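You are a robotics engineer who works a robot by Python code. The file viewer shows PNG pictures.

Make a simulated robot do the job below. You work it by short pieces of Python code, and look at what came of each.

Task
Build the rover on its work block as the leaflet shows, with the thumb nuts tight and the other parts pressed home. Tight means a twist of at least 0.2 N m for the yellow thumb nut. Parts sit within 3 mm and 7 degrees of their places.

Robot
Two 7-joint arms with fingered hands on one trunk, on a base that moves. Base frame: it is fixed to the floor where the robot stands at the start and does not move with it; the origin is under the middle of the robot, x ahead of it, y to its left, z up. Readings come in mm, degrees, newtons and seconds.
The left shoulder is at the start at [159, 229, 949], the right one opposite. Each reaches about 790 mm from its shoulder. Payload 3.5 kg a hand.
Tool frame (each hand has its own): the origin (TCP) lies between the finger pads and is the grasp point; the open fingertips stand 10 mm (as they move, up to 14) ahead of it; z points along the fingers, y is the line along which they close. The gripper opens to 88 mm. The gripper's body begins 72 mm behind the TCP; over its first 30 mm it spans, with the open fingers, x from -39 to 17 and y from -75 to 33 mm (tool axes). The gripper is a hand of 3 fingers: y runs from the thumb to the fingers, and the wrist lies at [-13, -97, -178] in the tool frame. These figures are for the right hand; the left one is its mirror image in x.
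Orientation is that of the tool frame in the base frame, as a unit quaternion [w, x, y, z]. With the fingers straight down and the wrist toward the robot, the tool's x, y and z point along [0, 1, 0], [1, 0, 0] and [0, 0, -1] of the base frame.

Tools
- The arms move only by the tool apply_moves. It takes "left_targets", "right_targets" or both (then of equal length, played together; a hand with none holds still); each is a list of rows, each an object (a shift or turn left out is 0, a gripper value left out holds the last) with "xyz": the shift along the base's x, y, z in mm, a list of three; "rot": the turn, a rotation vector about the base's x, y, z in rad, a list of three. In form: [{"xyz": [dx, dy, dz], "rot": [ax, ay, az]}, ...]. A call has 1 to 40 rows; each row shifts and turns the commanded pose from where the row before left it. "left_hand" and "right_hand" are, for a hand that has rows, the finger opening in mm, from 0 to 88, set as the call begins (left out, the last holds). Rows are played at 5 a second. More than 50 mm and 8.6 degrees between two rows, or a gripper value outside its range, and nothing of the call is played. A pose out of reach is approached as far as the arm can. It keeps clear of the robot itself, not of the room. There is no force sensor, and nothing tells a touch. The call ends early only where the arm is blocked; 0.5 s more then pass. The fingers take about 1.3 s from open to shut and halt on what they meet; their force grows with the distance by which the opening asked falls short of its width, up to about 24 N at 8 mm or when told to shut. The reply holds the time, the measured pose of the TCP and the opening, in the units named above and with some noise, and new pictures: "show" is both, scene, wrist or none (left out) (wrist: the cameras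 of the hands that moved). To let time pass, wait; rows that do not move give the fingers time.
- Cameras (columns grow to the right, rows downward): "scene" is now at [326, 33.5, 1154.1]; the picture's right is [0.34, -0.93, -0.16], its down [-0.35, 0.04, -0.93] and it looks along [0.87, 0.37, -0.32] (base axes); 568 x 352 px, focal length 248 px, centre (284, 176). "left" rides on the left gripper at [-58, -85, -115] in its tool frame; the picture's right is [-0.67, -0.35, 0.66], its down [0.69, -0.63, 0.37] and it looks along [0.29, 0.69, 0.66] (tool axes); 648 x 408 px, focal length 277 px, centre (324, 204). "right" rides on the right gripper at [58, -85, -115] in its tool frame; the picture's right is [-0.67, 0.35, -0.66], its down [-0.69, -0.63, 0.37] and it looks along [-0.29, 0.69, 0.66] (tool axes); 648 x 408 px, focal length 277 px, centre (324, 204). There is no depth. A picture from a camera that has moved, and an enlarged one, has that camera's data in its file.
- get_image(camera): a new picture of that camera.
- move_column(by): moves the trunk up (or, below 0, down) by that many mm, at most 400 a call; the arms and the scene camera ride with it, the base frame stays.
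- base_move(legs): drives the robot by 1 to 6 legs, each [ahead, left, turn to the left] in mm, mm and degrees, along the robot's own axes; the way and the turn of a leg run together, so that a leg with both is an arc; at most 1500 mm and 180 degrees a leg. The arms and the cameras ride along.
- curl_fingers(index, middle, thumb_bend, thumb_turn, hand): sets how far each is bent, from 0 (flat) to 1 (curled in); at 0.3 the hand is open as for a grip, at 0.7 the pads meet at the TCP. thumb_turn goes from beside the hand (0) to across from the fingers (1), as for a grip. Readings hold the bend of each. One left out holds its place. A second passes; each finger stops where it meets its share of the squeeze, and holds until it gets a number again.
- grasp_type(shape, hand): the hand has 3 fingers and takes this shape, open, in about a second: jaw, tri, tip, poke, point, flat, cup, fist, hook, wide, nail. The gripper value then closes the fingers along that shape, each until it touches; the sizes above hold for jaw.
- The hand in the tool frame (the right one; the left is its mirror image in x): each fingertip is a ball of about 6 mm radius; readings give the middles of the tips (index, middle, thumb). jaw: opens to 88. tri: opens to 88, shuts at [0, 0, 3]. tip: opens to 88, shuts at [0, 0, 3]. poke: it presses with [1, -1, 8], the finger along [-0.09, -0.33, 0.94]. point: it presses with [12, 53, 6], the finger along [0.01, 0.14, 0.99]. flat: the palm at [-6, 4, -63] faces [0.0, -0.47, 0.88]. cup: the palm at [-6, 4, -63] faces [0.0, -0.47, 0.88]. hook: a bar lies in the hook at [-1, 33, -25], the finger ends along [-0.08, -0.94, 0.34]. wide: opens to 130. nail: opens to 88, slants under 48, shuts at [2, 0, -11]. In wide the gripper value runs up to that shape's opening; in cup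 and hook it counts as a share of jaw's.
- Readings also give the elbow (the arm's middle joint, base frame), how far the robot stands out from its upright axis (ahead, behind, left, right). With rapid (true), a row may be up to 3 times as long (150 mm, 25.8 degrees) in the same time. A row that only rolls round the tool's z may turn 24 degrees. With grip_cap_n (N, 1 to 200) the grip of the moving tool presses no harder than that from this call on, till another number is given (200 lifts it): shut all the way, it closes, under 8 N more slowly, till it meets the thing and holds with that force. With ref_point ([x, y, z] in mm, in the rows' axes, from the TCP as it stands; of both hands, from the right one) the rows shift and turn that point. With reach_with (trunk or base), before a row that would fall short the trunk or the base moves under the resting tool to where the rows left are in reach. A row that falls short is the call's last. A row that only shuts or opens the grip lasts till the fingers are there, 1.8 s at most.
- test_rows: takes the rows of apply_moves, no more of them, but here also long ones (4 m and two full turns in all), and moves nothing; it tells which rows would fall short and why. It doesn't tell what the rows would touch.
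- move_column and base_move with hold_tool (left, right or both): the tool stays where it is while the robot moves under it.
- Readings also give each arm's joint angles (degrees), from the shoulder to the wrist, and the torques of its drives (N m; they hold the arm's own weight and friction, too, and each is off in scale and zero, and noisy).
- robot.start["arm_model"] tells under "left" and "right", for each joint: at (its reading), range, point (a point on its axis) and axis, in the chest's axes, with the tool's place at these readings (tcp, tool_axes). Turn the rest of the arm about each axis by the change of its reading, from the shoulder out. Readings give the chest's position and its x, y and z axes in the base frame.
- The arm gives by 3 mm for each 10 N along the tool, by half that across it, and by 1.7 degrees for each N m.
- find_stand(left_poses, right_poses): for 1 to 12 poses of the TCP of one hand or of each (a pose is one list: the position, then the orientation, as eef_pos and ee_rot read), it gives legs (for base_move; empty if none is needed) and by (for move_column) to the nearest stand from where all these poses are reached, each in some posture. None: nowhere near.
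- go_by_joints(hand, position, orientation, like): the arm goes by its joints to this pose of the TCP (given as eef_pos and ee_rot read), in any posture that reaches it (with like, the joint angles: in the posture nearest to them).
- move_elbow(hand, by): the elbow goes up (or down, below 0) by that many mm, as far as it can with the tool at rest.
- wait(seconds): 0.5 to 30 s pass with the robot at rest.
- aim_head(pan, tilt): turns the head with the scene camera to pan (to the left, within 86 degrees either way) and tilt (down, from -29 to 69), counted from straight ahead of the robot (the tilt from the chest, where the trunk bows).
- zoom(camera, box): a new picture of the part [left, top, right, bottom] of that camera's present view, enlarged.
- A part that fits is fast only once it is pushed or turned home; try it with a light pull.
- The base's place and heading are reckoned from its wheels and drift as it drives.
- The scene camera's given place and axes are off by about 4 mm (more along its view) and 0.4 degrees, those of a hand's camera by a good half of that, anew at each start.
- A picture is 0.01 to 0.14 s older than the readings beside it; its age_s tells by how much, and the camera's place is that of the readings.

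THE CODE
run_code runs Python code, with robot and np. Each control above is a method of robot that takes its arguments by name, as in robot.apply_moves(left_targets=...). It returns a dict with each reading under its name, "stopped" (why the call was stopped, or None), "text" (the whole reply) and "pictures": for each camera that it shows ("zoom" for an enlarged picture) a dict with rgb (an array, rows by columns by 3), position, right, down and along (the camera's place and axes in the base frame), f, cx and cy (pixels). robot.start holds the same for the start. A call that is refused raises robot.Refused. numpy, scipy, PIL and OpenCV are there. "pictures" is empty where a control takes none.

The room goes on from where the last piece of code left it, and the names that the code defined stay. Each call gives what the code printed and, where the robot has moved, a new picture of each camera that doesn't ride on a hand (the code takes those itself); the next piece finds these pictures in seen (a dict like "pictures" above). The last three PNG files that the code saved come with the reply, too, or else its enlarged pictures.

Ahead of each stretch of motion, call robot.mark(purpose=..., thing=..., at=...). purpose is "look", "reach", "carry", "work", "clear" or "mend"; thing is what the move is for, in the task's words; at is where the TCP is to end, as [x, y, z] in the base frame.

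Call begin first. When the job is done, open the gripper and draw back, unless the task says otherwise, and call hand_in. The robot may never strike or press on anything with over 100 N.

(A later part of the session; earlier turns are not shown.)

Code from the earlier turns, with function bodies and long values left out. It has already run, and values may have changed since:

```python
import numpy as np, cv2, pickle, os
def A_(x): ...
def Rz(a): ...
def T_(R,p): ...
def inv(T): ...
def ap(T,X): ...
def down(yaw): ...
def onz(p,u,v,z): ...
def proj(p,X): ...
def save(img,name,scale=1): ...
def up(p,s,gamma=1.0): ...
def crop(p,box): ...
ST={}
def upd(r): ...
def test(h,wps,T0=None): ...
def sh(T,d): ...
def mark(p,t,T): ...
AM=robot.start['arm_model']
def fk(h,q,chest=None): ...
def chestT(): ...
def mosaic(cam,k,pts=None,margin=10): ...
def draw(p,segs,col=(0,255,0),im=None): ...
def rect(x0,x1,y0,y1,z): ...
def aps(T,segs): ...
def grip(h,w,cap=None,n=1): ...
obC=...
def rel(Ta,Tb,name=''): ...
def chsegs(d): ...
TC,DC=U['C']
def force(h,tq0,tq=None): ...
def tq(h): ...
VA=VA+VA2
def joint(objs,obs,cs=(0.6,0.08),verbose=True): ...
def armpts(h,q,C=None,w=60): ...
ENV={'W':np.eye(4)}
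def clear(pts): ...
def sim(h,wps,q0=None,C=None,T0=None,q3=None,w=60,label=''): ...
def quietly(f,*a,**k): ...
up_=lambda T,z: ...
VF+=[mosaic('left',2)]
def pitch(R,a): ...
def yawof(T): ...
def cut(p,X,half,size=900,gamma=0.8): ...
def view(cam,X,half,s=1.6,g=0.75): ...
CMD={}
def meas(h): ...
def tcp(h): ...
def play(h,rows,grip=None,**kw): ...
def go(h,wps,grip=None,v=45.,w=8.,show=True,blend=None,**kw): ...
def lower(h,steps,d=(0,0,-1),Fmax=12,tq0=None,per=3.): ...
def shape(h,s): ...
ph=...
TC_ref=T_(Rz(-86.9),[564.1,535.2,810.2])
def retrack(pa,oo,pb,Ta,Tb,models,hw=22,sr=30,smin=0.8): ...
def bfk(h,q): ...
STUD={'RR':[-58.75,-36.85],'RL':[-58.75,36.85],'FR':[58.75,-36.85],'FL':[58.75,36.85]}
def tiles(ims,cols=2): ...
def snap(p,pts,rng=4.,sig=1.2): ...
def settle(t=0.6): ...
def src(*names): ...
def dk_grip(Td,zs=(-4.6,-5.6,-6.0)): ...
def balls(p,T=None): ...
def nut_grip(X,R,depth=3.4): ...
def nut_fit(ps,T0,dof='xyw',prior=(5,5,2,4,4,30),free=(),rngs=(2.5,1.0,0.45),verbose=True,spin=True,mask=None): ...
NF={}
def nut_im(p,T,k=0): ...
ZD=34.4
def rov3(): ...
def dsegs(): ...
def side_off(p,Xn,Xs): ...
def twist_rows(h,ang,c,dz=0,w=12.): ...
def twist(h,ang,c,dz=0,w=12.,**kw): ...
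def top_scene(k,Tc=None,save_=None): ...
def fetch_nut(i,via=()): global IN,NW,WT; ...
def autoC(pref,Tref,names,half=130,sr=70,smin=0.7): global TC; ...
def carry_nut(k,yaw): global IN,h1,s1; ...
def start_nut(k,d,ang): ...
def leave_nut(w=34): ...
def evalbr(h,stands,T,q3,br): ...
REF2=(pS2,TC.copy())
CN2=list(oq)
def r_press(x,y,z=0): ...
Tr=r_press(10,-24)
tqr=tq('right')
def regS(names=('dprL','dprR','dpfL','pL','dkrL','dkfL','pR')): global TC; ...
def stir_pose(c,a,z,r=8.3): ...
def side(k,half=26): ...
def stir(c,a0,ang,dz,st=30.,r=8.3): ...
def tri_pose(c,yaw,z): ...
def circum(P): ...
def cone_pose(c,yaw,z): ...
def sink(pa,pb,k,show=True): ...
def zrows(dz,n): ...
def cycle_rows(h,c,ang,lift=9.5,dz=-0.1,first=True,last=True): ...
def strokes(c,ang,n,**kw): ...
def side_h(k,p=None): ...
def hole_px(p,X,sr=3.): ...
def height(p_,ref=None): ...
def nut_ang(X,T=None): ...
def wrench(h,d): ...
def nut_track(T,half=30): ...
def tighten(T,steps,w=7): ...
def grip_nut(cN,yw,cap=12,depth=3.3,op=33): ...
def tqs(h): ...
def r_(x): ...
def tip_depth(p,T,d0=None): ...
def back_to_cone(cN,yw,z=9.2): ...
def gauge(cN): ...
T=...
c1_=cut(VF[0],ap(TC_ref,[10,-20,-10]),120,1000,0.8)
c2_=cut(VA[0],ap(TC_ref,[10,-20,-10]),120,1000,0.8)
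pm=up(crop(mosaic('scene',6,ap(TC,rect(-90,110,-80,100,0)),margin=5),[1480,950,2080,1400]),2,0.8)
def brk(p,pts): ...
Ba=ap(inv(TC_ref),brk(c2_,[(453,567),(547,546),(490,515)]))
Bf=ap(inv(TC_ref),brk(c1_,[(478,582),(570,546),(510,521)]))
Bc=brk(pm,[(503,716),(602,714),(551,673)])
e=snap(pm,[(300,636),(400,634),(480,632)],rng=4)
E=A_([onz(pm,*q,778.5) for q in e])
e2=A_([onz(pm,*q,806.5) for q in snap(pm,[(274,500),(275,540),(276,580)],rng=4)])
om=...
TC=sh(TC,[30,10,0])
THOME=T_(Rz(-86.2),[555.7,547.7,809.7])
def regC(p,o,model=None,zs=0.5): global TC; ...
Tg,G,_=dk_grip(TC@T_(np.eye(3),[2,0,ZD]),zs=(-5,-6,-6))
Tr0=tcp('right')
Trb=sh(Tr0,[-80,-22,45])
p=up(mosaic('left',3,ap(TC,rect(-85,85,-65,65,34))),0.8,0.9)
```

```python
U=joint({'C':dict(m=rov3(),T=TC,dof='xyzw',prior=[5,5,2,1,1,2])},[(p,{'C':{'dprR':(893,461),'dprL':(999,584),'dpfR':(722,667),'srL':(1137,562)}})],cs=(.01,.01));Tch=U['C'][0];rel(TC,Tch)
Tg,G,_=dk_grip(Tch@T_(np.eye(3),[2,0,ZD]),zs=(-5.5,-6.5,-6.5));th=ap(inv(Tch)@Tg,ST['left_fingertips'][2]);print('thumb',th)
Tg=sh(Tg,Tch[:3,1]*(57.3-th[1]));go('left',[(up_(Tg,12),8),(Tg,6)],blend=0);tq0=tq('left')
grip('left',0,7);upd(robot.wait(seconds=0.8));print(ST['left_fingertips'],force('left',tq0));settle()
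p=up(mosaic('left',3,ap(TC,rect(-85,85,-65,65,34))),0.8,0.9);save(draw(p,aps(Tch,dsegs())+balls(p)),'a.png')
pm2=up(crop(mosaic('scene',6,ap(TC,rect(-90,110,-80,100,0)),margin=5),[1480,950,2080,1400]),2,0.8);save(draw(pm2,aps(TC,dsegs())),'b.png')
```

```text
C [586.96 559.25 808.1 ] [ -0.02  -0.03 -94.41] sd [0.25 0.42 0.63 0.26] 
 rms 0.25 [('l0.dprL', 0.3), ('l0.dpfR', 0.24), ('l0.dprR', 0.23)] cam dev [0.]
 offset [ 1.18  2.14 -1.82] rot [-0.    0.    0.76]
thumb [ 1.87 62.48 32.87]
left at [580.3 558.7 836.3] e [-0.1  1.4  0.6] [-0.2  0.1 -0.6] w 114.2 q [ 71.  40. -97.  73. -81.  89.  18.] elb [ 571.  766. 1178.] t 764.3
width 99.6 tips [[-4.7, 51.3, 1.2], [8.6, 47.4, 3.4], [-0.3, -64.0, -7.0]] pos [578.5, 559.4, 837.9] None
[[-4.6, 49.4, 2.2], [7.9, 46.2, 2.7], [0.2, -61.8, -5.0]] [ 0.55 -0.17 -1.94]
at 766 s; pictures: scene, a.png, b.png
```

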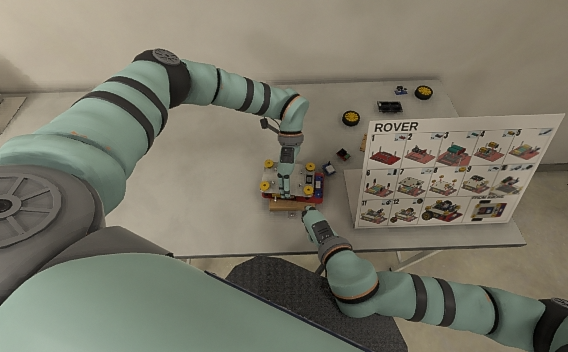

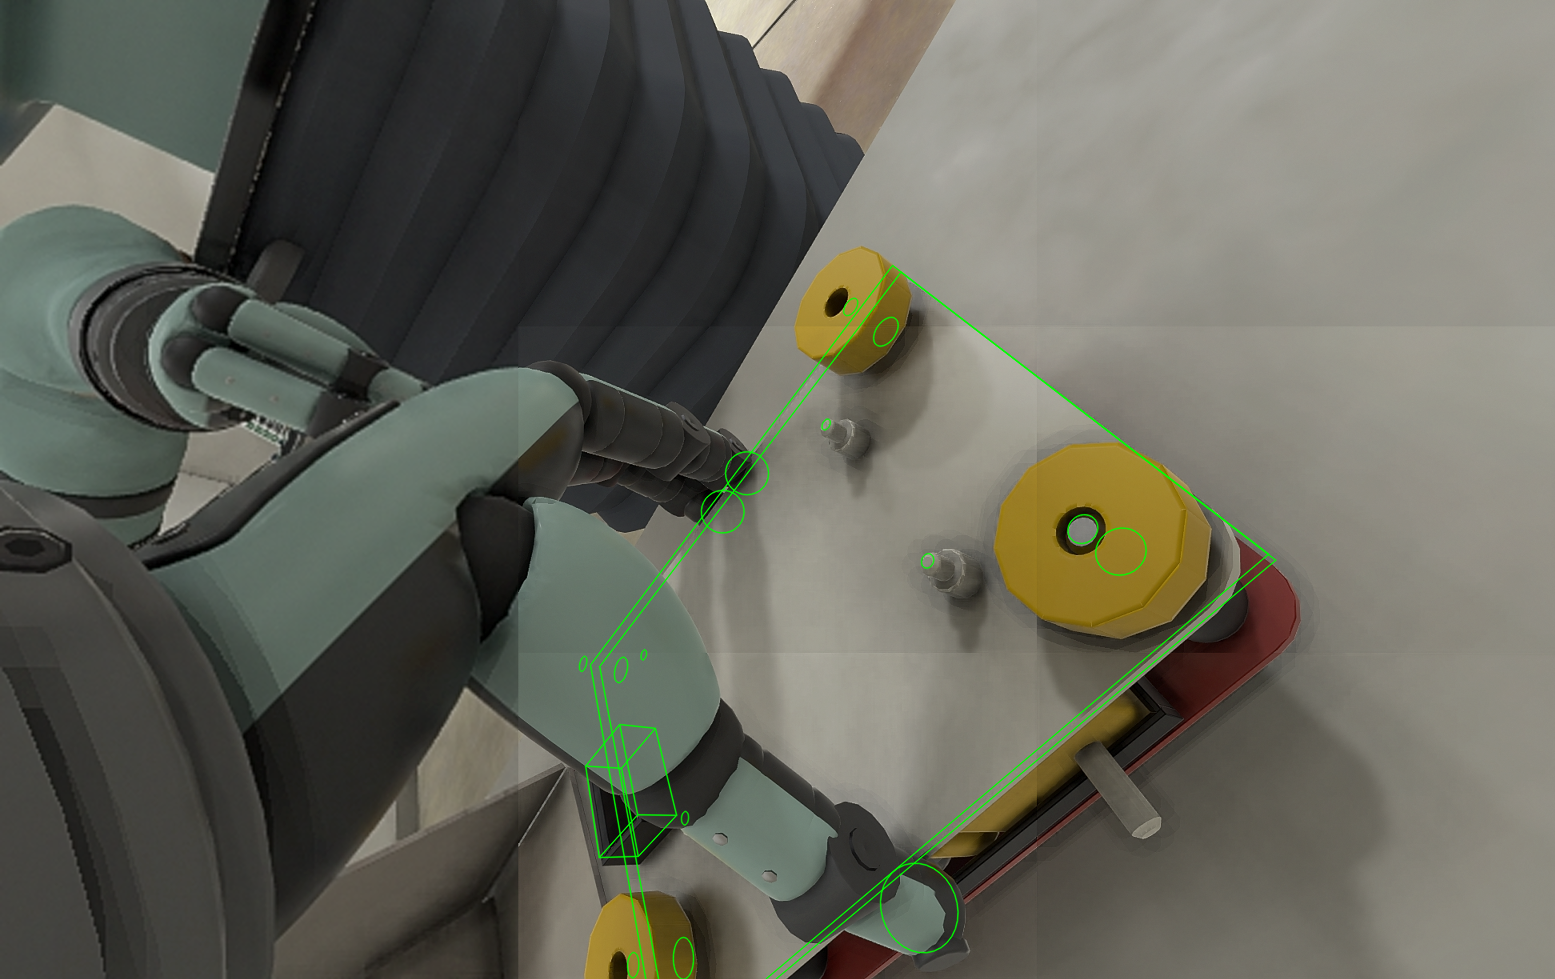

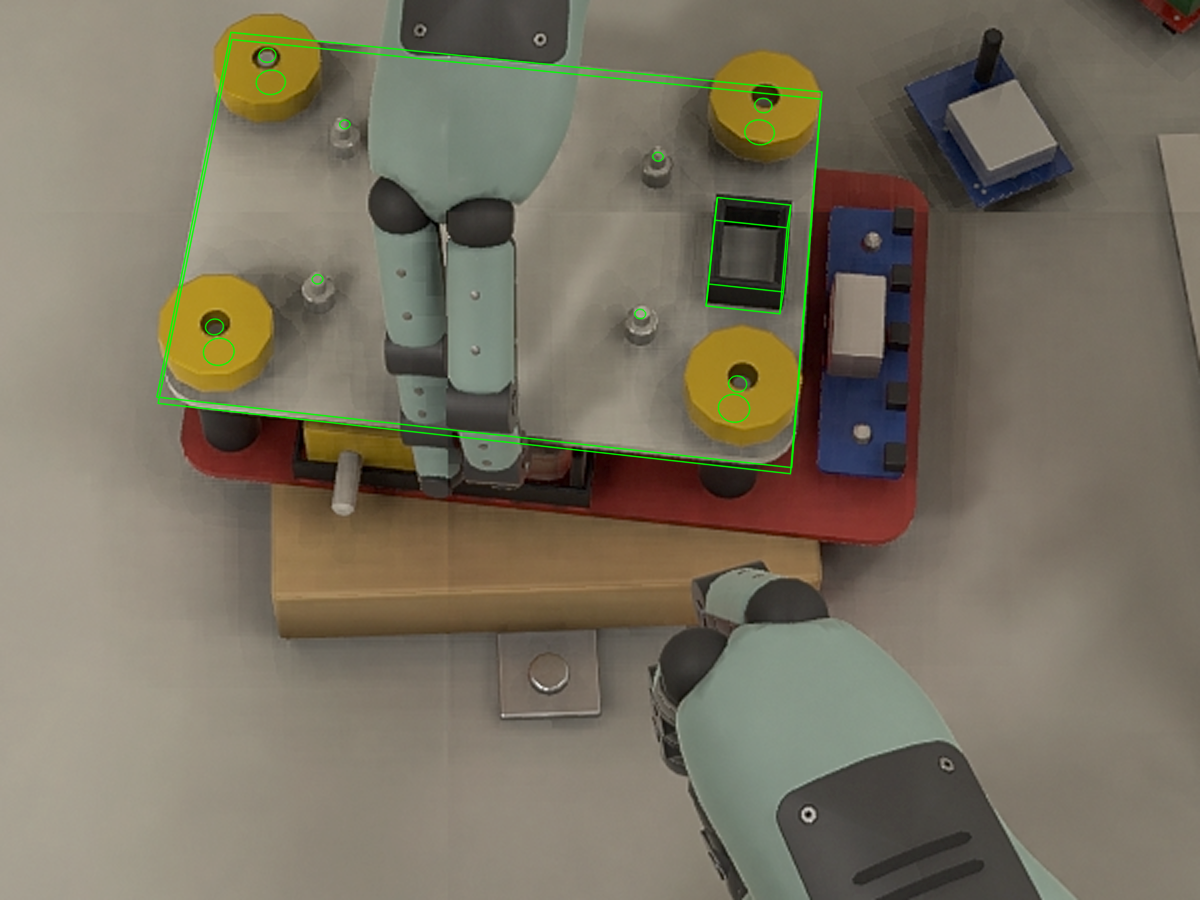

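```python
E=A_([onz(pm2,*q,806.5) for q in snap(pm2,[(300,595),(400,593),(500,591),(600,589),(680,587)],rng=5,sig=1.5)]);print(np.degrees(np.arctan2(*(E[-1]-E[0])[1::-1])),ap(inv(THOME),E).round(1).tolist(),ap(inv(THOME),[onz(pm2,273,597,806.5),onz(pm2,821,584,806.5)]))
def flat(T): return T_(Rz(yawof(T)),[T[0,3],T[1,3],809.7])
def regS(names=CN2,sr=40):
    global TC
    pref,Tref=REF2;p=view('scene',ap(Tref,[15,0,25]),135);M=rov3();o={n:proj(pref,ap(Tref,M[n])) for n in names}
    oo=retrack(pref,{'C':o},p,{'C':Tref},{'C':Tref},{'C':M},hw=16,sr=sr,smin=0.8)['C']
    if len(oo)<4: raise RuntimeError('chassis not found')
    TC=Tref.copy();quietly(regC,p,oo,M);D=inv(THOME)@TC;print(len(oo),'pts; chassis vs home',D[:2,3].round(2),round(yawof(D),2));return p
D=THOME@inv(flat(TC));Te=up_(D@tcp('left'),0.4);mark('mend','chassis',Te)
go('left',[Te],v=5,w=1.5,blend=0);settle();p=regS();save(draw(p,aps(THOME,dsegs())),'a.png')
```

```text
-85.89538200155391 [[-58.4, -42.5, -3.2], [-35.3, -42.5, -3.2], [-12.2, -42.4, -3.2], [10.9, -42.2, -3.2], [29.4, -42.0, -3.2]] [[-64.69 -41.65  -3.2 ]
 [ 61.95 -42.48  -3.2 ]]
left at [551.5 545.1 836.7] e [1.1 1.9 3.9] [-0.  -0.4 -0.4] w 97.3 q [ 69.  44. -94.  82. -80.  79.  35.] elb [ 565.  787. 1172.] t 768.6
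7 pts; chassis vs home [-2.66  4.14] -0.35
at 769 s; pictures: scene, a.png
```

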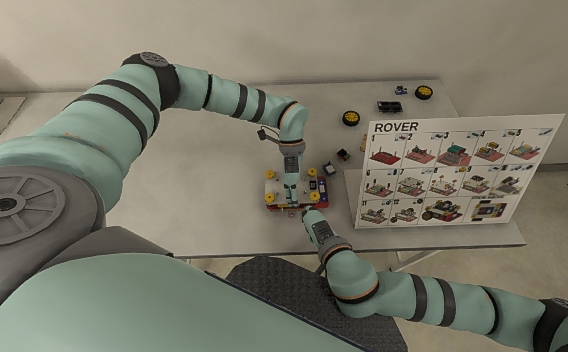

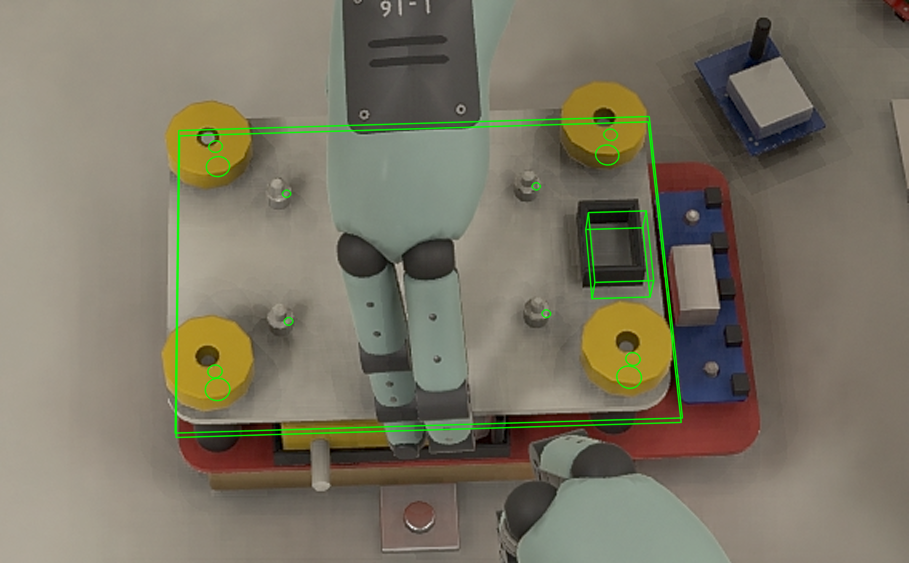

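```python
import time
import subprocess,glob
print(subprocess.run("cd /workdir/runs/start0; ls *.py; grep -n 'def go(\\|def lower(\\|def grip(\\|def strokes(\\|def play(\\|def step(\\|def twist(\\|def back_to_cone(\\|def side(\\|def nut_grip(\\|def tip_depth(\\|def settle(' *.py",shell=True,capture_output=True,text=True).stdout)
p=regS()
save(p['rgb'] if isinstance(p,dict) and 'rgb' in p else p,'a.png') if False else None
print(type(p), p.keys() if isinstance(p,dict) else '')
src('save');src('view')
```

```text
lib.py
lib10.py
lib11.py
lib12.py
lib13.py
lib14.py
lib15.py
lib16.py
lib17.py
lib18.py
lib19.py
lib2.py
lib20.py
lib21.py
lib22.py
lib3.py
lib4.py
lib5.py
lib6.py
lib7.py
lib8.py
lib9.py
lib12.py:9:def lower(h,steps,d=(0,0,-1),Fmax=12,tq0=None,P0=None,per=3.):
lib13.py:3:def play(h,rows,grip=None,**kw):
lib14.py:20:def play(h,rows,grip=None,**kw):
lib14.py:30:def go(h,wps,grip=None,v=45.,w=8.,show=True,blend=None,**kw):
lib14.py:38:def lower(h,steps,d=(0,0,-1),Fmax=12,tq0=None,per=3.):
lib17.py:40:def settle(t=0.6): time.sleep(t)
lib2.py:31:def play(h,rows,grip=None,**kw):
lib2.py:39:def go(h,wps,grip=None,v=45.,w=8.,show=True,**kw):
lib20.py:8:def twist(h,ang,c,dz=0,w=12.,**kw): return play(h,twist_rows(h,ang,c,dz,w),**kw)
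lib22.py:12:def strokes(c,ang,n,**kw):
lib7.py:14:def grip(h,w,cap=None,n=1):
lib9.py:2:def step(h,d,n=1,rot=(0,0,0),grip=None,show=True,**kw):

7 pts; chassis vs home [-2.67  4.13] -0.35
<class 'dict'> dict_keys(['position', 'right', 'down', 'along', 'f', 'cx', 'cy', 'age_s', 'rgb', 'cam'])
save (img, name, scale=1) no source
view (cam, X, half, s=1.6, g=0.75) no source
at 769 s; pictures: 2221_zoom.png
```

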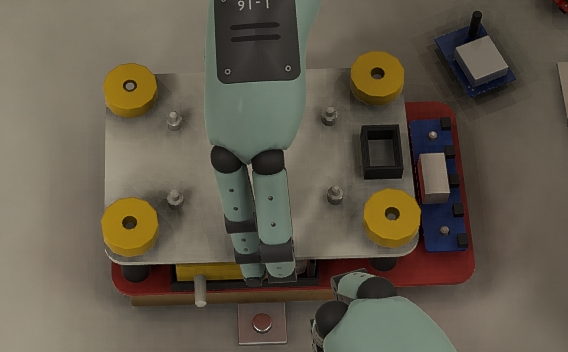

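```python
import os
os.chdir('/workdir/runs/start0')
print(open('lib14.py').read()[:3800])
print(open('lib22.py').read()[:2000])
```

```text
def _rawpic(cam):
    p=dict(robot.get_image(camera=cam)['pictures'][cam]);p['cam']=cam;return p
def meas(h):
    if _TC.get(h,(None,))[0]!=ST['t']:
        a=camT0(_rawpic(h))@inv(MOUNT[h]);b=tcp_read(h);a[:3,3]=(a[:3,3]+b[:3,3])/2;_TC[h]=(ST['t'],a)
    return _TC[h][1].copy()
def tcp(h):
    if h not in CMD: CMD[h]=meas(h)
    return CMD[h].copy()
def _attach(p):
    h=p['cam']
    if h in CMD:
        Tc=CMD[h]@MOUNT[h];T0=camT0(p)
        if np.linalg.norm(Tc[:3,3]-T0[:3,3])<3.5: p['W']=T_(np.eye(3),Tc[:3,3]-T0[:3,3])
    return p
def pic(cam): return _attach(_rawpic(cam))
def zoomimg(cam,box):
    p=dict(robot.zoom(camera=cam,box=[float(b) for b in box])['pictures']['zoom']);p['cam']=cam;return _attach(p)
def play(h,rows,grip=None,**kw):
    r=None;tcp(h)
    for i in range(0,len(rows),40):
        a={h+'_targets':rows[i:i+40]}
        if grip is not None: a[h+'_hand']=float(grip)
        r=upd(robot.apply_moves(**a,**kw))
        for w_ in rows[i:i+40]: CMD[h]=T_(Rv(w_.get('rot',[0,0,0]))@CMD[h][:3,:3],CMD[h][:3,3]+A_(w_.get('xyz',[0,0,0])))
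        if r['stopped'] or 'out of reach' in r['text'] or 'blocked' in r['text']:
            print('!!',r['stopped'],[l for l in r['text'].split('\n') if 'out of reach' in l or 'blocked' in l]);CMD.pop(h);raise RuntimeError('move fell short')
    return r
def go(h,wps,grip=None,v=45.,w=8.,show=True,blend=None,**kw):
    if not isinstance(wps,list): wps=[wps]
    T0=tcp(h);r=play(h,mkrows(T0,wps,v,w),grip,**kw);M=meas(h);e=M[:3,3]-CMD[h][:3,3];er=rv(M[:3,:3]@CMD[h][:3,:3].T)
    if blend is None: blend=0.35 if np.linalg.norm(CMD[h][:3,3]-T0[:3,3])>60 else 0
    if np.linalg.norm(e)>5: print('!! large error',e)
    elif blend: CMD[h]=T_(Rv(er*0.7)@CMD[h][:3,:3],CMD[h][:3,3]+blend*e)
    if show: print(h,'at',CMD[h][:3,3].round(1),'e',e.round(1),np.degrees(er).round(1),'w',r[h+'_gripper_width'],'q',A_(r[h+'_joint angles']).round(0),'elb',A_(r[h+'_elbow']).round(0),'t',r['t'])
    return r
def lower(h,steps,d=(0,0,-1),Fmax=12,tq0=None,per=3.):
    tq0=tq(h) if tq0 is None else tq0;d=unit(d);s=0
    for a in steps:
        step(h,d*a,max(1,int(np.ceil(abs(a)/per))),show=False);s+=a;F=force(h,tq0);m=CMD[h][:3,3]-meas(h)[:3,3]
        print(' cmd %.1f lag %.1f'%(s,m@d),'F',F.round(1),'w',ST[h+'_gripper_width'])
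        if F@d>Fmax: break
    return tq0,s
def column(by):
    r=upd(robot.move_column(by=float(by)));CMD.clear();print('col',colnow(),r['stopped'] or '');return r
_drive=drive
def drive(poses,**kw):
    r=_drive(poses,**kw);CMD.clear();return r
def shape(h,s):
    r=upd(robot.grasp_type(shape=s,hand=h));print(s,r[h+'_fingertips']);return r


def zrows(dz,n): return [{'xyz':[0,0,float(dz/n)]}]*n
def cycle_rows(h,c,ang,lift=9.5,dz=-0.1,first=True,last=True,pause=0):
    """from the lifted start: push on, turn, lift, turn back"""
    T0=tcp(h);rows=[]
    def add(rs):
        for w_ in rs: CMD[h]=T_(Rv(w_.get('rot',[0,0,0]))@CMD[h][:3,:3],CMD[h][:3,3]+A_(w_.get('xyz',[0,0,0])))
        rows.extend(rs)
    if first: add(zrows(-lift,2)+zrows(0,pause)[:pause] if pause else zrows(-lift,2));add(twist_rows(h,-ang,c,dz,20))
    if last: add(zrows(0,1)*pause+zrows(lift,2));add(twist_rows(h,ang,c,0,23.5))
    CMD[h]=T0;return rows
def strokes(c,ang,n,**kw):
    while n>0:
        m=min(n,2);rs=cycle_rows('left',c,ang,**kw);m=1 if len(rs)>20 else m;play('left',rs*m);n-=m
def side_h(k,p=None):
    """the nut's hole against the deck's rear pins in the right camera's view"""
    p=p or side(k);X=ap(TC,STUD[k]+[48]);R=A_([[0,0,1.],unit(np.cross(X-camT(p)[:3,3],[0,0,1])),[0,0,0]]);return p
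at 769 s; pictures: none, as the robot has not moved
```

```python
print(tcp('left')[:3,3].round(1),(meas('left')[:3,3]-tcp('left')[:3,3]).round(1),ST['left_fingertips'],ST['left_gripper_width'])
d=(THOME[:3,3]-TC[:3,3])*A_([1,1,0]);print(d)
Tg=sh(tcp('left'),d*0.95+A_([0,0,1.5]))
mark('mend','rover on its work block',Tg)
go('left',[Tg],v=2.5);settle(0.5)
p=regS()
```

```text
[551.5 545.1 836.7] [1.1 1.9 3.9] [[-5.0, 45.2, 4.3], [9.4, 43.2, 4.0], [0.1, -60.6, -3.8]] 97.3
[-3.95 -2.93  0.  ]
left at [547.7 542.3 838.2] e [1.  1.9 2.6] [ 0.  -0.2 -0.5] w 96.2 q [ 69.  44. -94.  83. -80.  79.  36.] elb [ 565.  787. 1172.] t 769.2
8 pts; chassis vs home [-1.71  0.53] 0.19
at 769 s; pictures: scene, 2225_zoom.png
```

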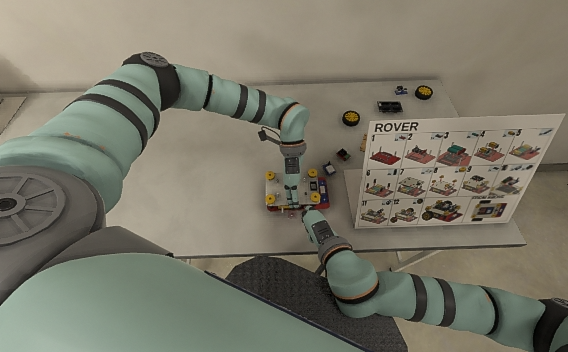

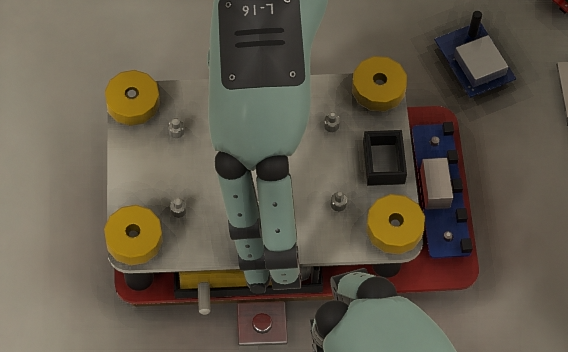

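```python
T0_=tcp('left');mark('clear','deck',up_(T0_,30))
grip('left',116,7);CMD['left']=meas('left')
go('left',[up_(tcp('left'),45)],v=16,blend=0);shape('left','jaw');settle(0.3)
p=regS()
Rr=pitch(down(22),-21)
rg=A_(AM['left']['range'])
def clr(k_,ys,qr):
    P=ap(TC,STUD[k_]+[50]);q1=quietly(sim,'left',[T_(down(-150),P)],w=5);out=[]
    R_=armpts('right',qr,w=0)[0]
    for yw in ys:
        qq=quietly(sim,'left',[T_(down(yw),P)],q0=q1,w=5);mg=np.minimum(qq-rg[:,0],rg[:,1]-qq)
        L=armpts('left',qq,w=20)[0];dd=min(np.linalg.norm(a-b)-ra-rb for a,ra in L for b,rb in R_);out.append('%d: m%.0f r%.0f l%.0f'%(yw,mg.min(),dd,clear(L)[0]))
    print(' ',k_,out)
for yw_,pt,xy in ((22,-28,(10,-24)),(22,-21,(10,-24)),(10,-21,(0,-26)),(10,-21,(-20,-26))):
    Rr=pitch(down(yw_),pt);qr=quietly(sim,'right',[r_press(*xy)],w=0);print(yw_,pt,xy,qr.round(0))
    for k_,ys in (('RL',(-90,-180,-235)),('RR',(-90,-160,-200,-225)),('FL',(-76,-90,-150,-200)),('FR',(-65,-95,-150,-185))): clr(k_,ys,qr)
```

```text
width 112.5 tips [[-5.0, 62.1, -5.5], [8.7, 64.1, -5.4], [0.6, -66.3, -8.3]] pos [547.6, 543.3, 840.2] None
left at [548.1 543.2 885.3] e [-1.  -1.2  0.5] [-0.  -0.   0.1] w 109.3 q [ 72.  47. -92.  89. -79.  81.  39.] elb [ 571.  797. 1198.] t 772.2
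jaw [[-4.4, 49.6, 2.8], [9.4, 51.6, 3.5], [-0.3, -50.9, 1.0]]
7 pts; chassis vs home [-1.63  0.56] 0.19
22 -28 (10, -24) [ 47.  19. -90. 101.  -7. -62. 101.]
  RL ['-90: m30 r61 l198', '-180: m55 r55 l177', '-235: m40 r66 l93']
  RR ['-90: m-7 r26 l189', '-160: m42 r32 l186', '-200: m48 r33 l128', '-225: m47 r21 l100']
  FL ['-76: m-29 r26 l91', '-90: m9 r45 l88', '-150: m55 r37 l78', '-200: m45 r32 l48']
  FR ['-65: m-57 r-18 l71', '-95: m-7 r-12 l70', '-150: m55 r-6 l70', '-185: m54 r-11 l35']
22 -21 (10, -24) [ 52.  19. -90. 101.   7. -65.  97.]
  RL ['-90: m30 r56 l198', '-180: m55 r51 l177', '-235: m40 r56 l93']
  RR ['-90: m-7 r23 l189', '-160: m42 r27 l186', '-200: m48 r25 l128', '-225: m47 r14 l100']
  FL ['-76: m-29 r19 l91', '-90: m9 r36 l88', '-150: m55 r34 l78', '-200: m45 r28 l48']
  FR ['-65: m-57 r-26 l71', '-95: m-7 r-17 l70', '-150: m55 r-8 l70', '-185: m54 r-12 l35']
10 -21 (0, -26) [ 50.  12. -90.  99.  10. -83. 109.]
  RL ['-90: m30 r51 l198', '-180: m55 r43 l177', '-235: m40 r54 l93']
  RR ['-90: m-7 r12 l189', '-160: m42 r13 l186', '-200: m48 r15 l128', '-225: m47 r4 l100']
  FL ['-76: m-29 r11 l91', '-90: m9 r29 l88', '-150: m55 r46 l78', '-200: m45 r37 l48']
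  FR ['-65: m-57 r-31 l71', '-95: m-7 r-14 l70', '-150: m55 r8 l70', '-185: m54 r4 l35']
10 -21 (-20, -26) [ 49.   8. -90.  97.  10. -84. 109.]
  RL ['-90: m30 r45 l198', '-180: m55 r32 l177', '-235: m40 r44 l93']
  RR ['-90: m-7 r-5 l189', '-160: m42 r-5 l186', '-200: m48 r-4 l128', '-225: m47 r-9 l100']
  FL ['-76: m-29 r4 l91', '-90: m9 r19 l88', '-150: m55 r62 l78', '-200: m45 r49 l48']
  FR ['-65: m-57 r-31 l71', '-95: m-7 r-12 l70', '-150: m55 r27 l70', '-185: m54 r23 l35']
at 773 s; pictures: scene, 2233_zoom.png
```

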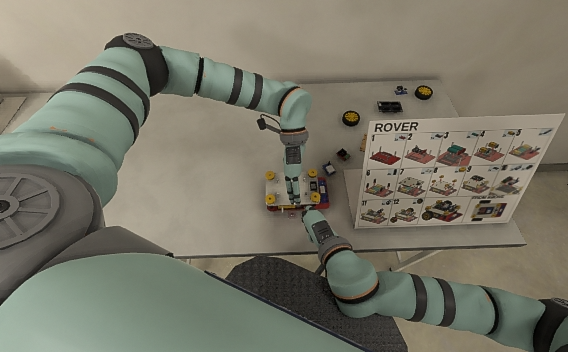

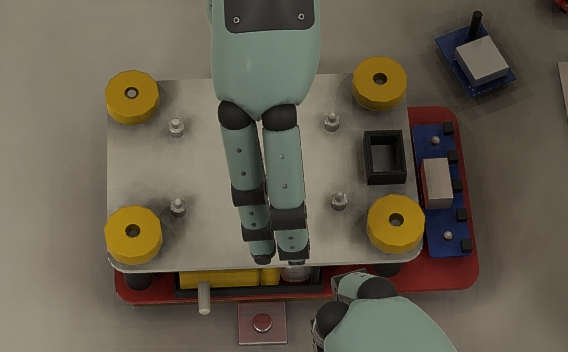

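```python
Rr=pitch(down(22),-22)
k='RL';cN=ap(TC,STUD[k]+[44.6]);mark('reach','yellow thumb nut',cone_pose(cN,-90,9.2))
Th=cone_pose(cN,-90,15)
test('left',[up_(Th,12),Th])
go('left',[up_(Th,14),(Th,8)],grip=20,grip_cap_n=200,v=22,w=12,blend=0)
Tr=r_press(10,-24);mark('work','deck',Tr)
t=test('right',[up_(Tr,30),up_(Tr,3.5)])
go('right',[up_(Tr,32),(up_(Tr,12),10),(up_(Tr,3.5),5)],v=25,blend=0);tqr=tq('right')
lower('right',[3,1.5,1.5,1.2,1.2],Fmax=6,tq0=tqr,per=2);settle();print(ST['right_fingertips'])
p=regS();T,ph,dp=gauge(cN);print(T[:3,3]-cN);save(nut_im(ph,T),'a.png')
```

```text
every row is in reach
left fingertips at the last pose, as now bent (base frame): [[581.0, 562.0, 870.0], [595.0, 561.0, 869.0], [585.0, 663.0, 871.0]]
Traceback (most recent call last):
  File "code330", line 5, in <module>
    go('left',[up_(Th,14),(Th,8)],grip=20,grip_cap_n=200,v=22,w=12,blend=0)
    ~~^^^^^^^^^^^^^^^^^^^^^^^^^^^^^^^^^^^^^^^^^^^^^^^^^^^^^^^^^^^^^^^^^^^^^
Refused: row 2 steps farther than a row can; nothing moved
at 773 s; pictures: scene
```

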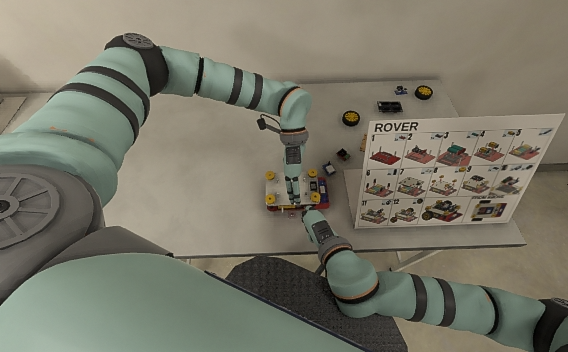

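```python
go('left',[up_(Th,14),(Th,8)],grip=20,grip_cap_n=200,v=22,w=8,blend=0)
Tr=r_press(10,-24);mark('work','deck',Tr)
t=test('right',[up_(Tr,30),up_(Tr,3.5)])
go('right',[up_(Tr,32),(up_(Tr,12),10),(up_(Tr,3.5),5)],v=25,blend=0);tqr=tq('right')
lower('right',[3,1.5,1.5,1.2,1.2],Fmax=6,tq0=tqr,per=2);settle();print(ST['right_fingertips'])
p=regS();T,ph,dp=gauge(cN);print(T[:3,3]-cN);save(nut_im(ph,T),'a.png')
```

```text
left at [588.1 611.4 872.5] e [-0.2  1.6 -0.4] [0.1 0.3 0.1] w 19.6 q [ 62.  73. -94. 111. -92.  23. 145.] elb [ 525.  926. 1223.] t 776.5
every row is in reach
right fingertips at the last pose, as now bent (base frame): [[528.0, 536.0, 853.0], [514.0, 520.0, 891.0], [511.0, 533.0, 886.0]]
right at [527.4 534.3 854.4] e [-0.1  0.9  0.6] [ 0.1 -0.1  0.1] w 0.2 q [ 48.  19. -87. 102.   5. -64.  94.] elb [ 296.  197. 1042.] t 778.5
 cmd 3.0 lag 0.3 F [ 1.3  1.  -1.1] w 0.2
 cmd 4.5 lag 1.4 F [ 2.4  1.4 -3.8] w 0.2
 cmd 6.0 lag 3.4 F [ 2.9  0.4 -7.5] w 0.2
[[2.4, 2.2, 4.0], [-8.2, -2.5, -40.6], [4.8, -2.7, -35.2]]
5 pts; chassis vs home [-1.62  0.71] 0.2
tip depth 0.40 (62) yaw 27.8 off [ 1.5 -2.6] t 780.6
[ 1.5  -2.61  0.  ]
at 781 s; pictures: scene, a.png
```

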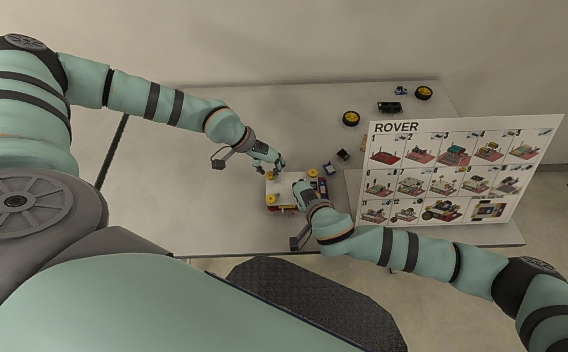

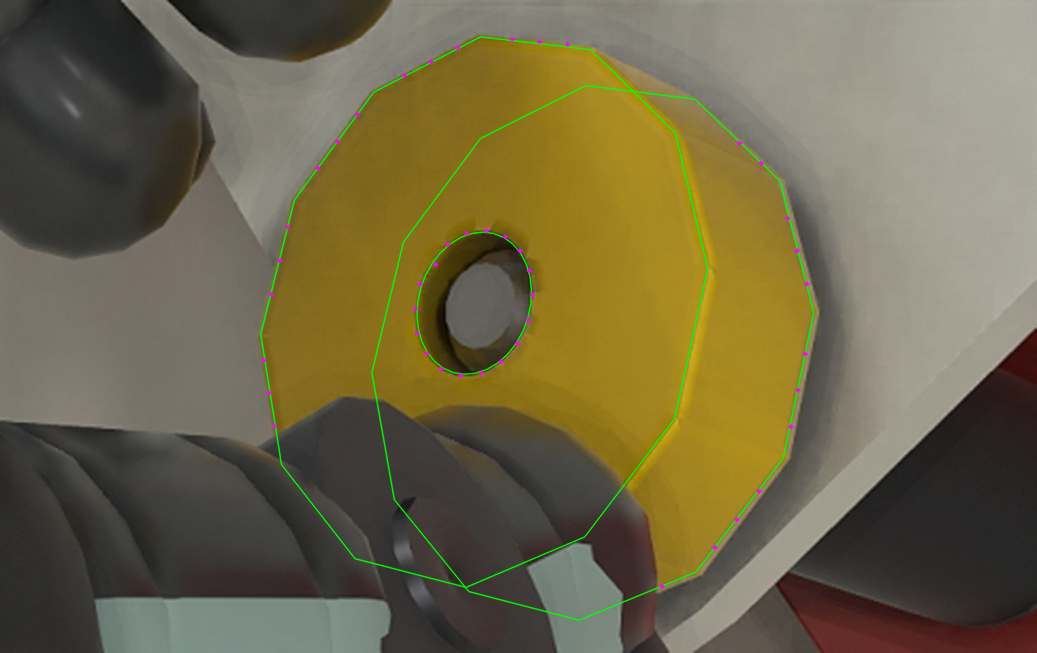

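```python
T=nut_fit(ph,T,'xyzw',prior=(5,5,1.0,4,4,30));print(T[:3,3]-cN)
cN=T[:3,3].copy();y0=yawof(T)%30;mark('work','yellow thumb nut',cone_pose(cN,-90,0))
go('left',[(cone_pose(cN,-90,9.2),4)],show=False);settle(0.3)
T,ph,dp=gauge(cN)
play('left',cycle_rows('left',cN,135,dz=-0.1,last=False));settle(0.3)
print(ST['left_fingertips'],force('right',tqr));T2,ph,dp=gauge(cN);save(nut_im(ph,T2),'a.png');regS();
```

```text
nut [590.2  608.14 854.52] tilt [0. 0.] yaw 28.2 {} fit 37/44
[ 1.37 -2.42  0.29]
tip depth 0.48 (70) yaw 28.8 off [ 0.4 -0.3] t 781.5
[[-4.7, 15.9, 2.9], [8.6, 15.6, 3.0], [-0.3, -17.8, 3.1]] [ 0.64  0.42 -5.08]
tip depth 0.60 (84) yaw 25.9 off [2.2 0.5] t 784.0
5 pts; chassis vs home [-2.31  3.11] -1.11
at 784 s; pictures: scene, a.png
```

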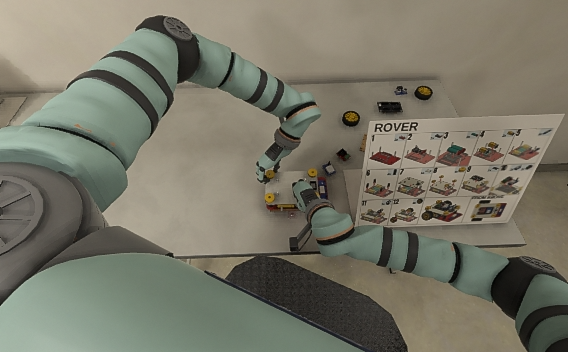

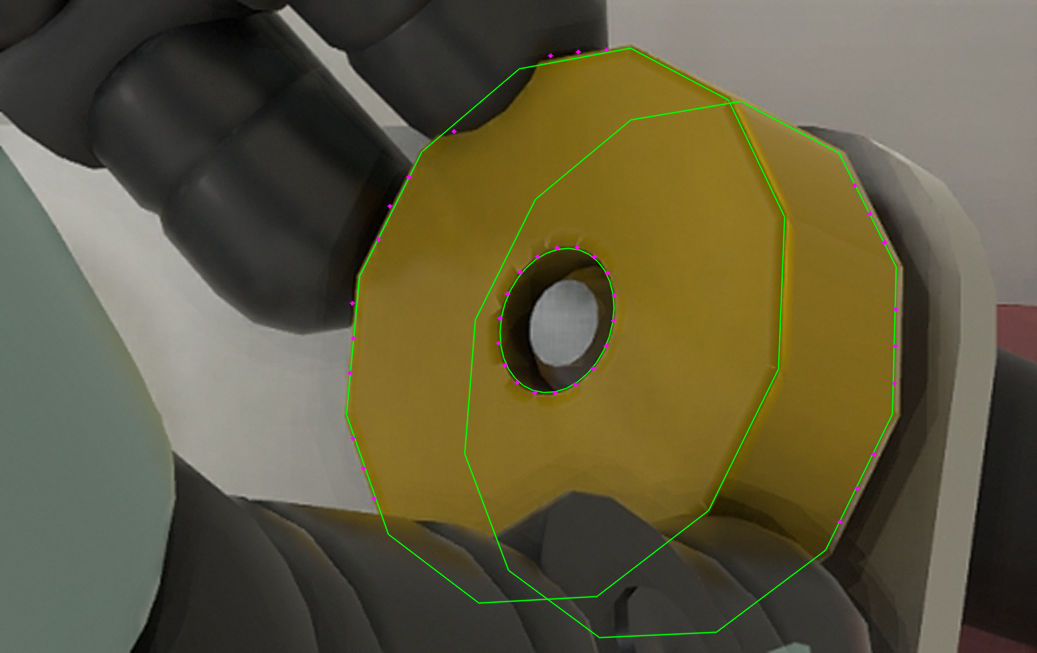

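```python
def regrip(T,yw,depth=3.3,op=33,cap=12):
    T0_=tcp('left');a=(yw-(yawof(T0_)-90)+180)%360-180;Tg=nut_grip(T[:3,3],down(yw),depth);Tg=sh(Tg,-0.5*Tg[:3,0])
    grip('left',op,cap)
    rows=twist_rows('left',a,T0_[:3,3],0,20);d=Tg[:3,3]-T0_[:3,3]
    play('left',[dict(r_,xyz=[float(x) for x in A_(r_['xyz'])+d/len(rows)]) for r_ in rows]);settle(0.3)
    T,p=nut_track(T);print(' in tool',ap(inv(tcp('left')),T[:3,3]).round(1),'yaw %.1f'%(yawof(T)%30),'tq',tq('left').round(2))
    grip('left',0,cap);upd(robot.wait(seconds=0.5));T,p=nut_track(T);print(' tips',ST['left_fingertips'],'yaw %.1f'%(yawof(T)%30),'tq',tq('left').round(2));return T,p
T,p=regrip(T2,-177)
Tn,p=tighten(T,[10,10,10]);save(nut_im(p,Tn),'a.png');regS();
```

```text
width 33.6 tips [[-5.4, 22.1, 2.9], [9.3, 22.1, 2.4], [0.5, -22.8, 2.1]] pos [590.0, 609.4, 857.2] None
 in tool [ 2.  -0.7 -0.6] yaw 26.8 tq [12.41  4.49  3.35 -0.49  0.28  0.19 -0.08]
width 18.5 tips [[-4.8, 13.7, 3.0], [9.6, 14.4, 3.0], [0.7, -16.3, 2.1]] pos [589.6, 611.2, 853.5] None
 tips [[-4.8, 13.7, 3.0], [9.6, 14.4, 3.0], [0.7, -16.3, 2.1]] yaw 25.7 tq [12.48  5.01  3.5  -0.56  0.12 -0.06 -0.08]
hand 10 nut 0.2 (step 0.2) fit 26 shift [0.1 1.2] tips [[-4.8, 13.7, 3.0], [10.2, 12.5, 2.4], [-1.8, -16.6, 2.0]] Mz -0.07 tq [-0.05 -0.08 -0.06]
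5 pts; chassis vs home [-2.32  2.89] -1.15
at 789 s; pictures: scene, a.png
```

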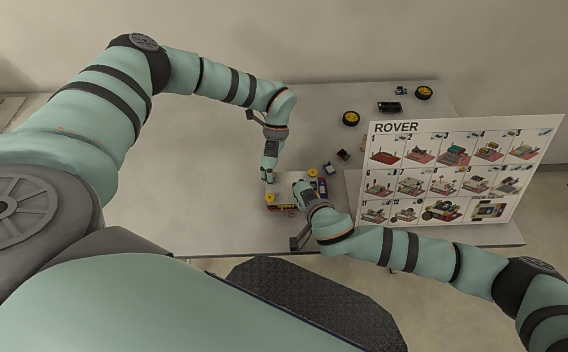

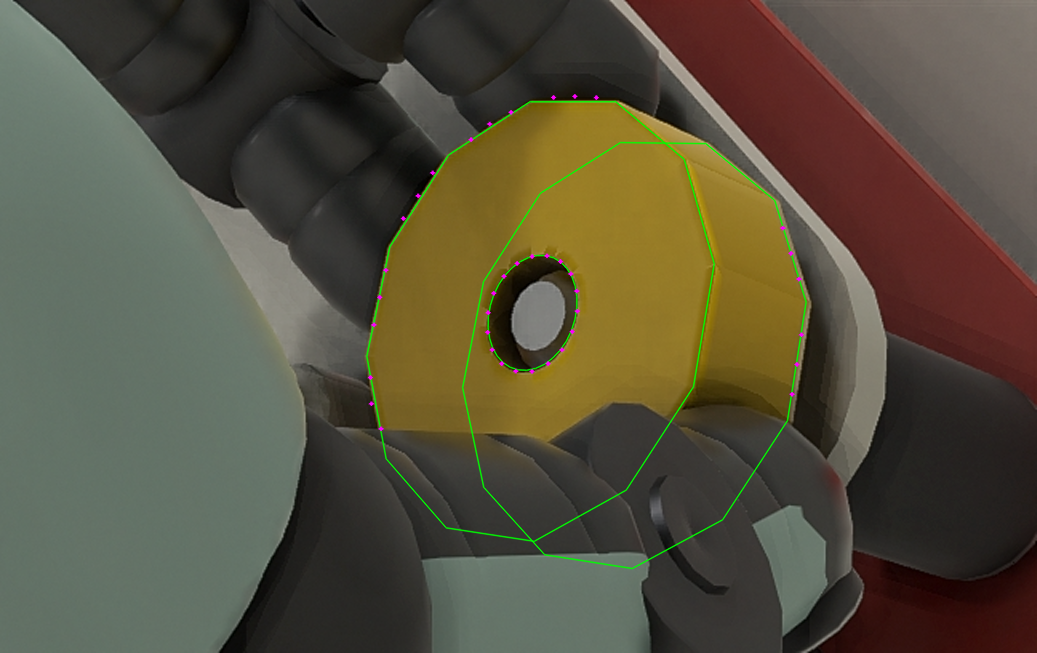

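```python
def tqa(h='left',n=1):
    return tq(h)
TQ0=A_([12.48,5.01,3.5,-0.56,0.12,-0.06,-0.08]);LOG=[]
def tw(T,a,w=7):
    y0=yawof(T);twist('left',-a,T[:3,3],w=w);settle(0.3);Tn,p=nut_track(T);dy=(y0-yawof(Tn)+6)%30-6;d=tq('left')-TQ0;W=wrench('left',d)
    print('hand %.0f nut step %.1f yaw %.1f fit %d'%(yawof(tcp('left'))-90,dy,yawof(Tn)%30,NF['score']),'in tool',ap(inv(tcp('left')),Tn[:3,3]).round(1),'tips',A_(ST['left_fingertips'])[:,:2].tolist(),'W',W.round(2),'tq',d[4:].round(2));return Tn,p
for i in range(3): Tn,p=tw(Tn,10)
save(nut_im(p,Tn),'a.png');regS();print(force('right',tqr))
q=A_(ST['left_joint angles']);R,t,Pp,Ax=bfk('left',q[None]);print((Ax[0]@chestT()[:3,:3].T).round(2))
```

```text
hand -197 nut step 8.3 yaw 17.2 fit 27 in tool [ 1.9 -0.6 -0.6] tips [[-4.8, 13.7], [9.7, 14.6], [-1.3, -16.7]] W [ 2.72 -4.32  0.04  0.69  0.82 -0.3 ] tq [ 0.31  0.14 -0.12]
hand -207 nut step 10.6 yaw 6.6 fit 27 in tool [ 2.4 -1.  -0.6] tips [[-5.2, 12.6], [8.2, 12.9], [-1.3, -16.7]] W [ 0.72 -1.87  1.74  0.44  0.28 -0.16] tq [ 0.18  0.28 -0.01]
hand -217 nut step 5.5 yaw 1.1 fit 27 in tool [ 2.2 -1.1 -0.6] tips [[-5.2, 12.6], [8.2, 12.9], [-1.3, -16.7]] W [ 2.37 -5.35  0.22  1.2   0.91 -0.29] tq [ 0.33  0.38 -0.12]
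4 pts; chassis vs home [-1.86  4.25] -2.42
[ 1.25  0.74 -6.01]
[[-0.35 -0.89 -0.3 ]
 [ 0.1  -0.35  0.93]
 [-0.99 -0.07  0.08]
 [-0.1   0.63 -0.77]
 [-0.19  0.75  0.64]
 [ 0.76  0.52  0.4 ]
 [ 0.48 -0.36  0.8 ]]
at 792 s; pictures: scene, a.png
```

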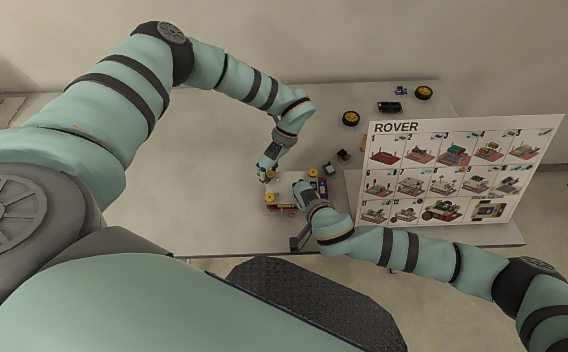

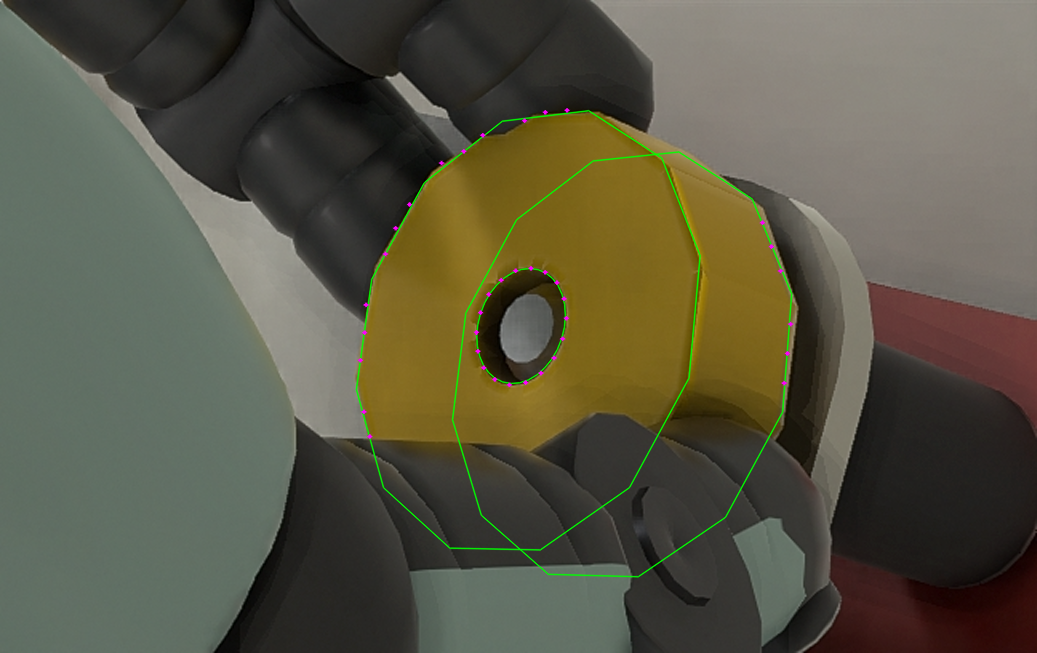

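```python
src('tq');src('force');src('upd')
r=robot.get_image(camera='left');print([k_ for k_ in r.keys()])
r=robot.test_rows(left_targets=[{'xyz':[0,0,0]}]);print([k_ for k_ in r.keys()])
import subprocess;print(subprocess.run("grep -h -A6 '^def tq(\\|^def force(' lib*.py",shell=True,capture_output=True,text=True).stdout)
p=regS();save(draw(p,aps(TC,dsegs())),'a.png')
```

```text
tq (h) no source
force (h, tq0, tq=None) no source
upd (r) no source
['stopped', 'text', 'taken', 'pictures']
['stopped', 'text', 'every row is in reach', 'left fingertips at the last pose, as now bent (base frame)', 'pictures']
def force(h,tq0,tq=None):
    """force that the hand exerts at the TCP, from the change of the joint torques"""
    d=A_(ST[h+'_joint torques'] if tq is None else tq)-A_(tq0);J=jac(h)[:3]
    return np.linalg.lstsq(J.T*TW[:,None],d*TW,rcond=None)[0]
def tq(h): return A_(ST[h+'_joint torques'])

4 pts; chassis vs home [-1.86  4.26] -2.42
at 792 s; pictures: scene, a.png
```

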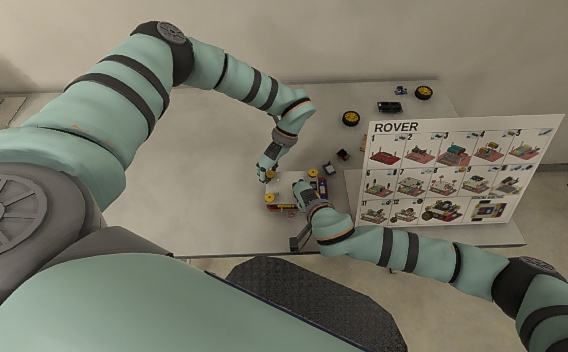

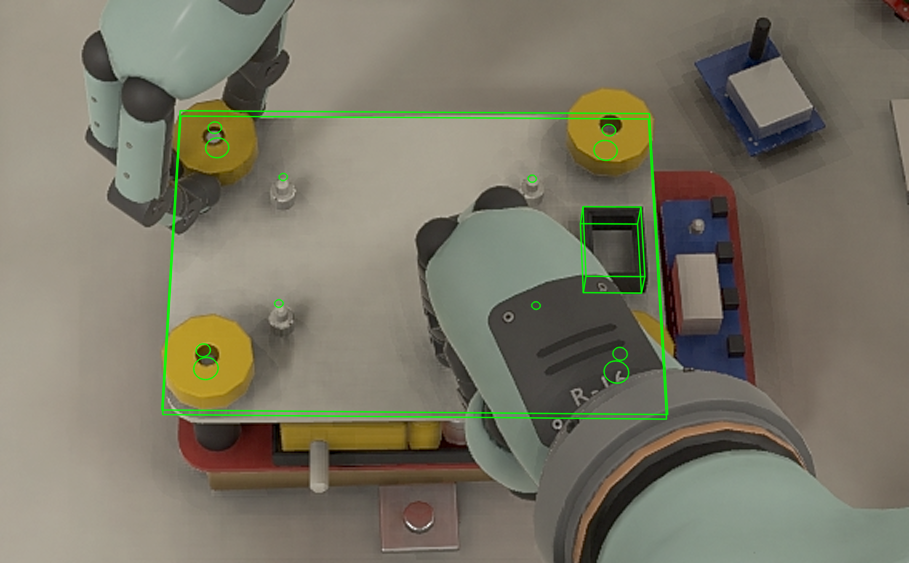

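```python
def twistM(h,d,X=None,sM=0.04):
    """twist about the vertical that the hand exerts at X, with small tilting moments"""
    q=A_(ST[h+'_joint angles']);F,P=fk(h,q);R,t,Pp,Ax=bfk(h,q[None]);C=chestT();Ax=Ax[0]@C[:3,:3].T;X=F[:3,3] if X is None else X
    J=np.c_[np.cross(Ax,(X-P)/1000),Ax];s=A_([.3,.3,.2,.2,.05,.05,.05]);A=np.r_[J/s[:,None],np.eye(6)[3:5]/sM];b=np.r_[d/s,0,0]
    w=np.linalg.lstsq(A,b,rcond=None)[0];cov=np.linalg.inv(A.T@A);return w,np.sqrt(cov[5,5])
def tqn(h,n):
    v=[tq(h)]
    for i in range(n-1): upd(robot.wait(seconds=0.5));v.append(tq(h))
    return A_(v)
for i in range(2): Tn,p=tw(Tn,11)
save(nut_im(p,Tn),'a.png');regS();print(force('right',tqr))
L1=tqn('left',3);print(L1)
```

```text
hand -228 nut step 13.7 yaw 17.4 fit 28 in tool [ 2.1 -1.3 -0.6] tips [[-5.2, 12.6], [8.2, 12.9], [-1.3, -16.7]] W [-0.68 -5.28  0.09  1.36  0.72 -0.25] tq [ 0.7   0.67 -0.12]
hand -239 nut step 7.7 yaw 9.7 fit 29 in tool [ 2.3 -0.8 -0.6] tips [[-6.3, 12.9], [8.2, 12.9], [-1.3, -16.7]] W [ 1.11 -6.28 -0.79  1.53  0.73 -0.18] tq [ 0.39  0.35 -0.17]
4 pts; chassis vs home [-1.83  3.87] -2.29
[ 2.63  1.81 -7.45]
[[13.92  2.49  3.62 -0.25  0.51  0.29 -0.25]
 [13.68  2.89  3.69 -0.14  0.44  0.21 -0.25]
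 [13.57  3.52  3.72 -0.12  0.41  0.22 -0.2 ]]
at 794 s; pictures: scene, a.png
```

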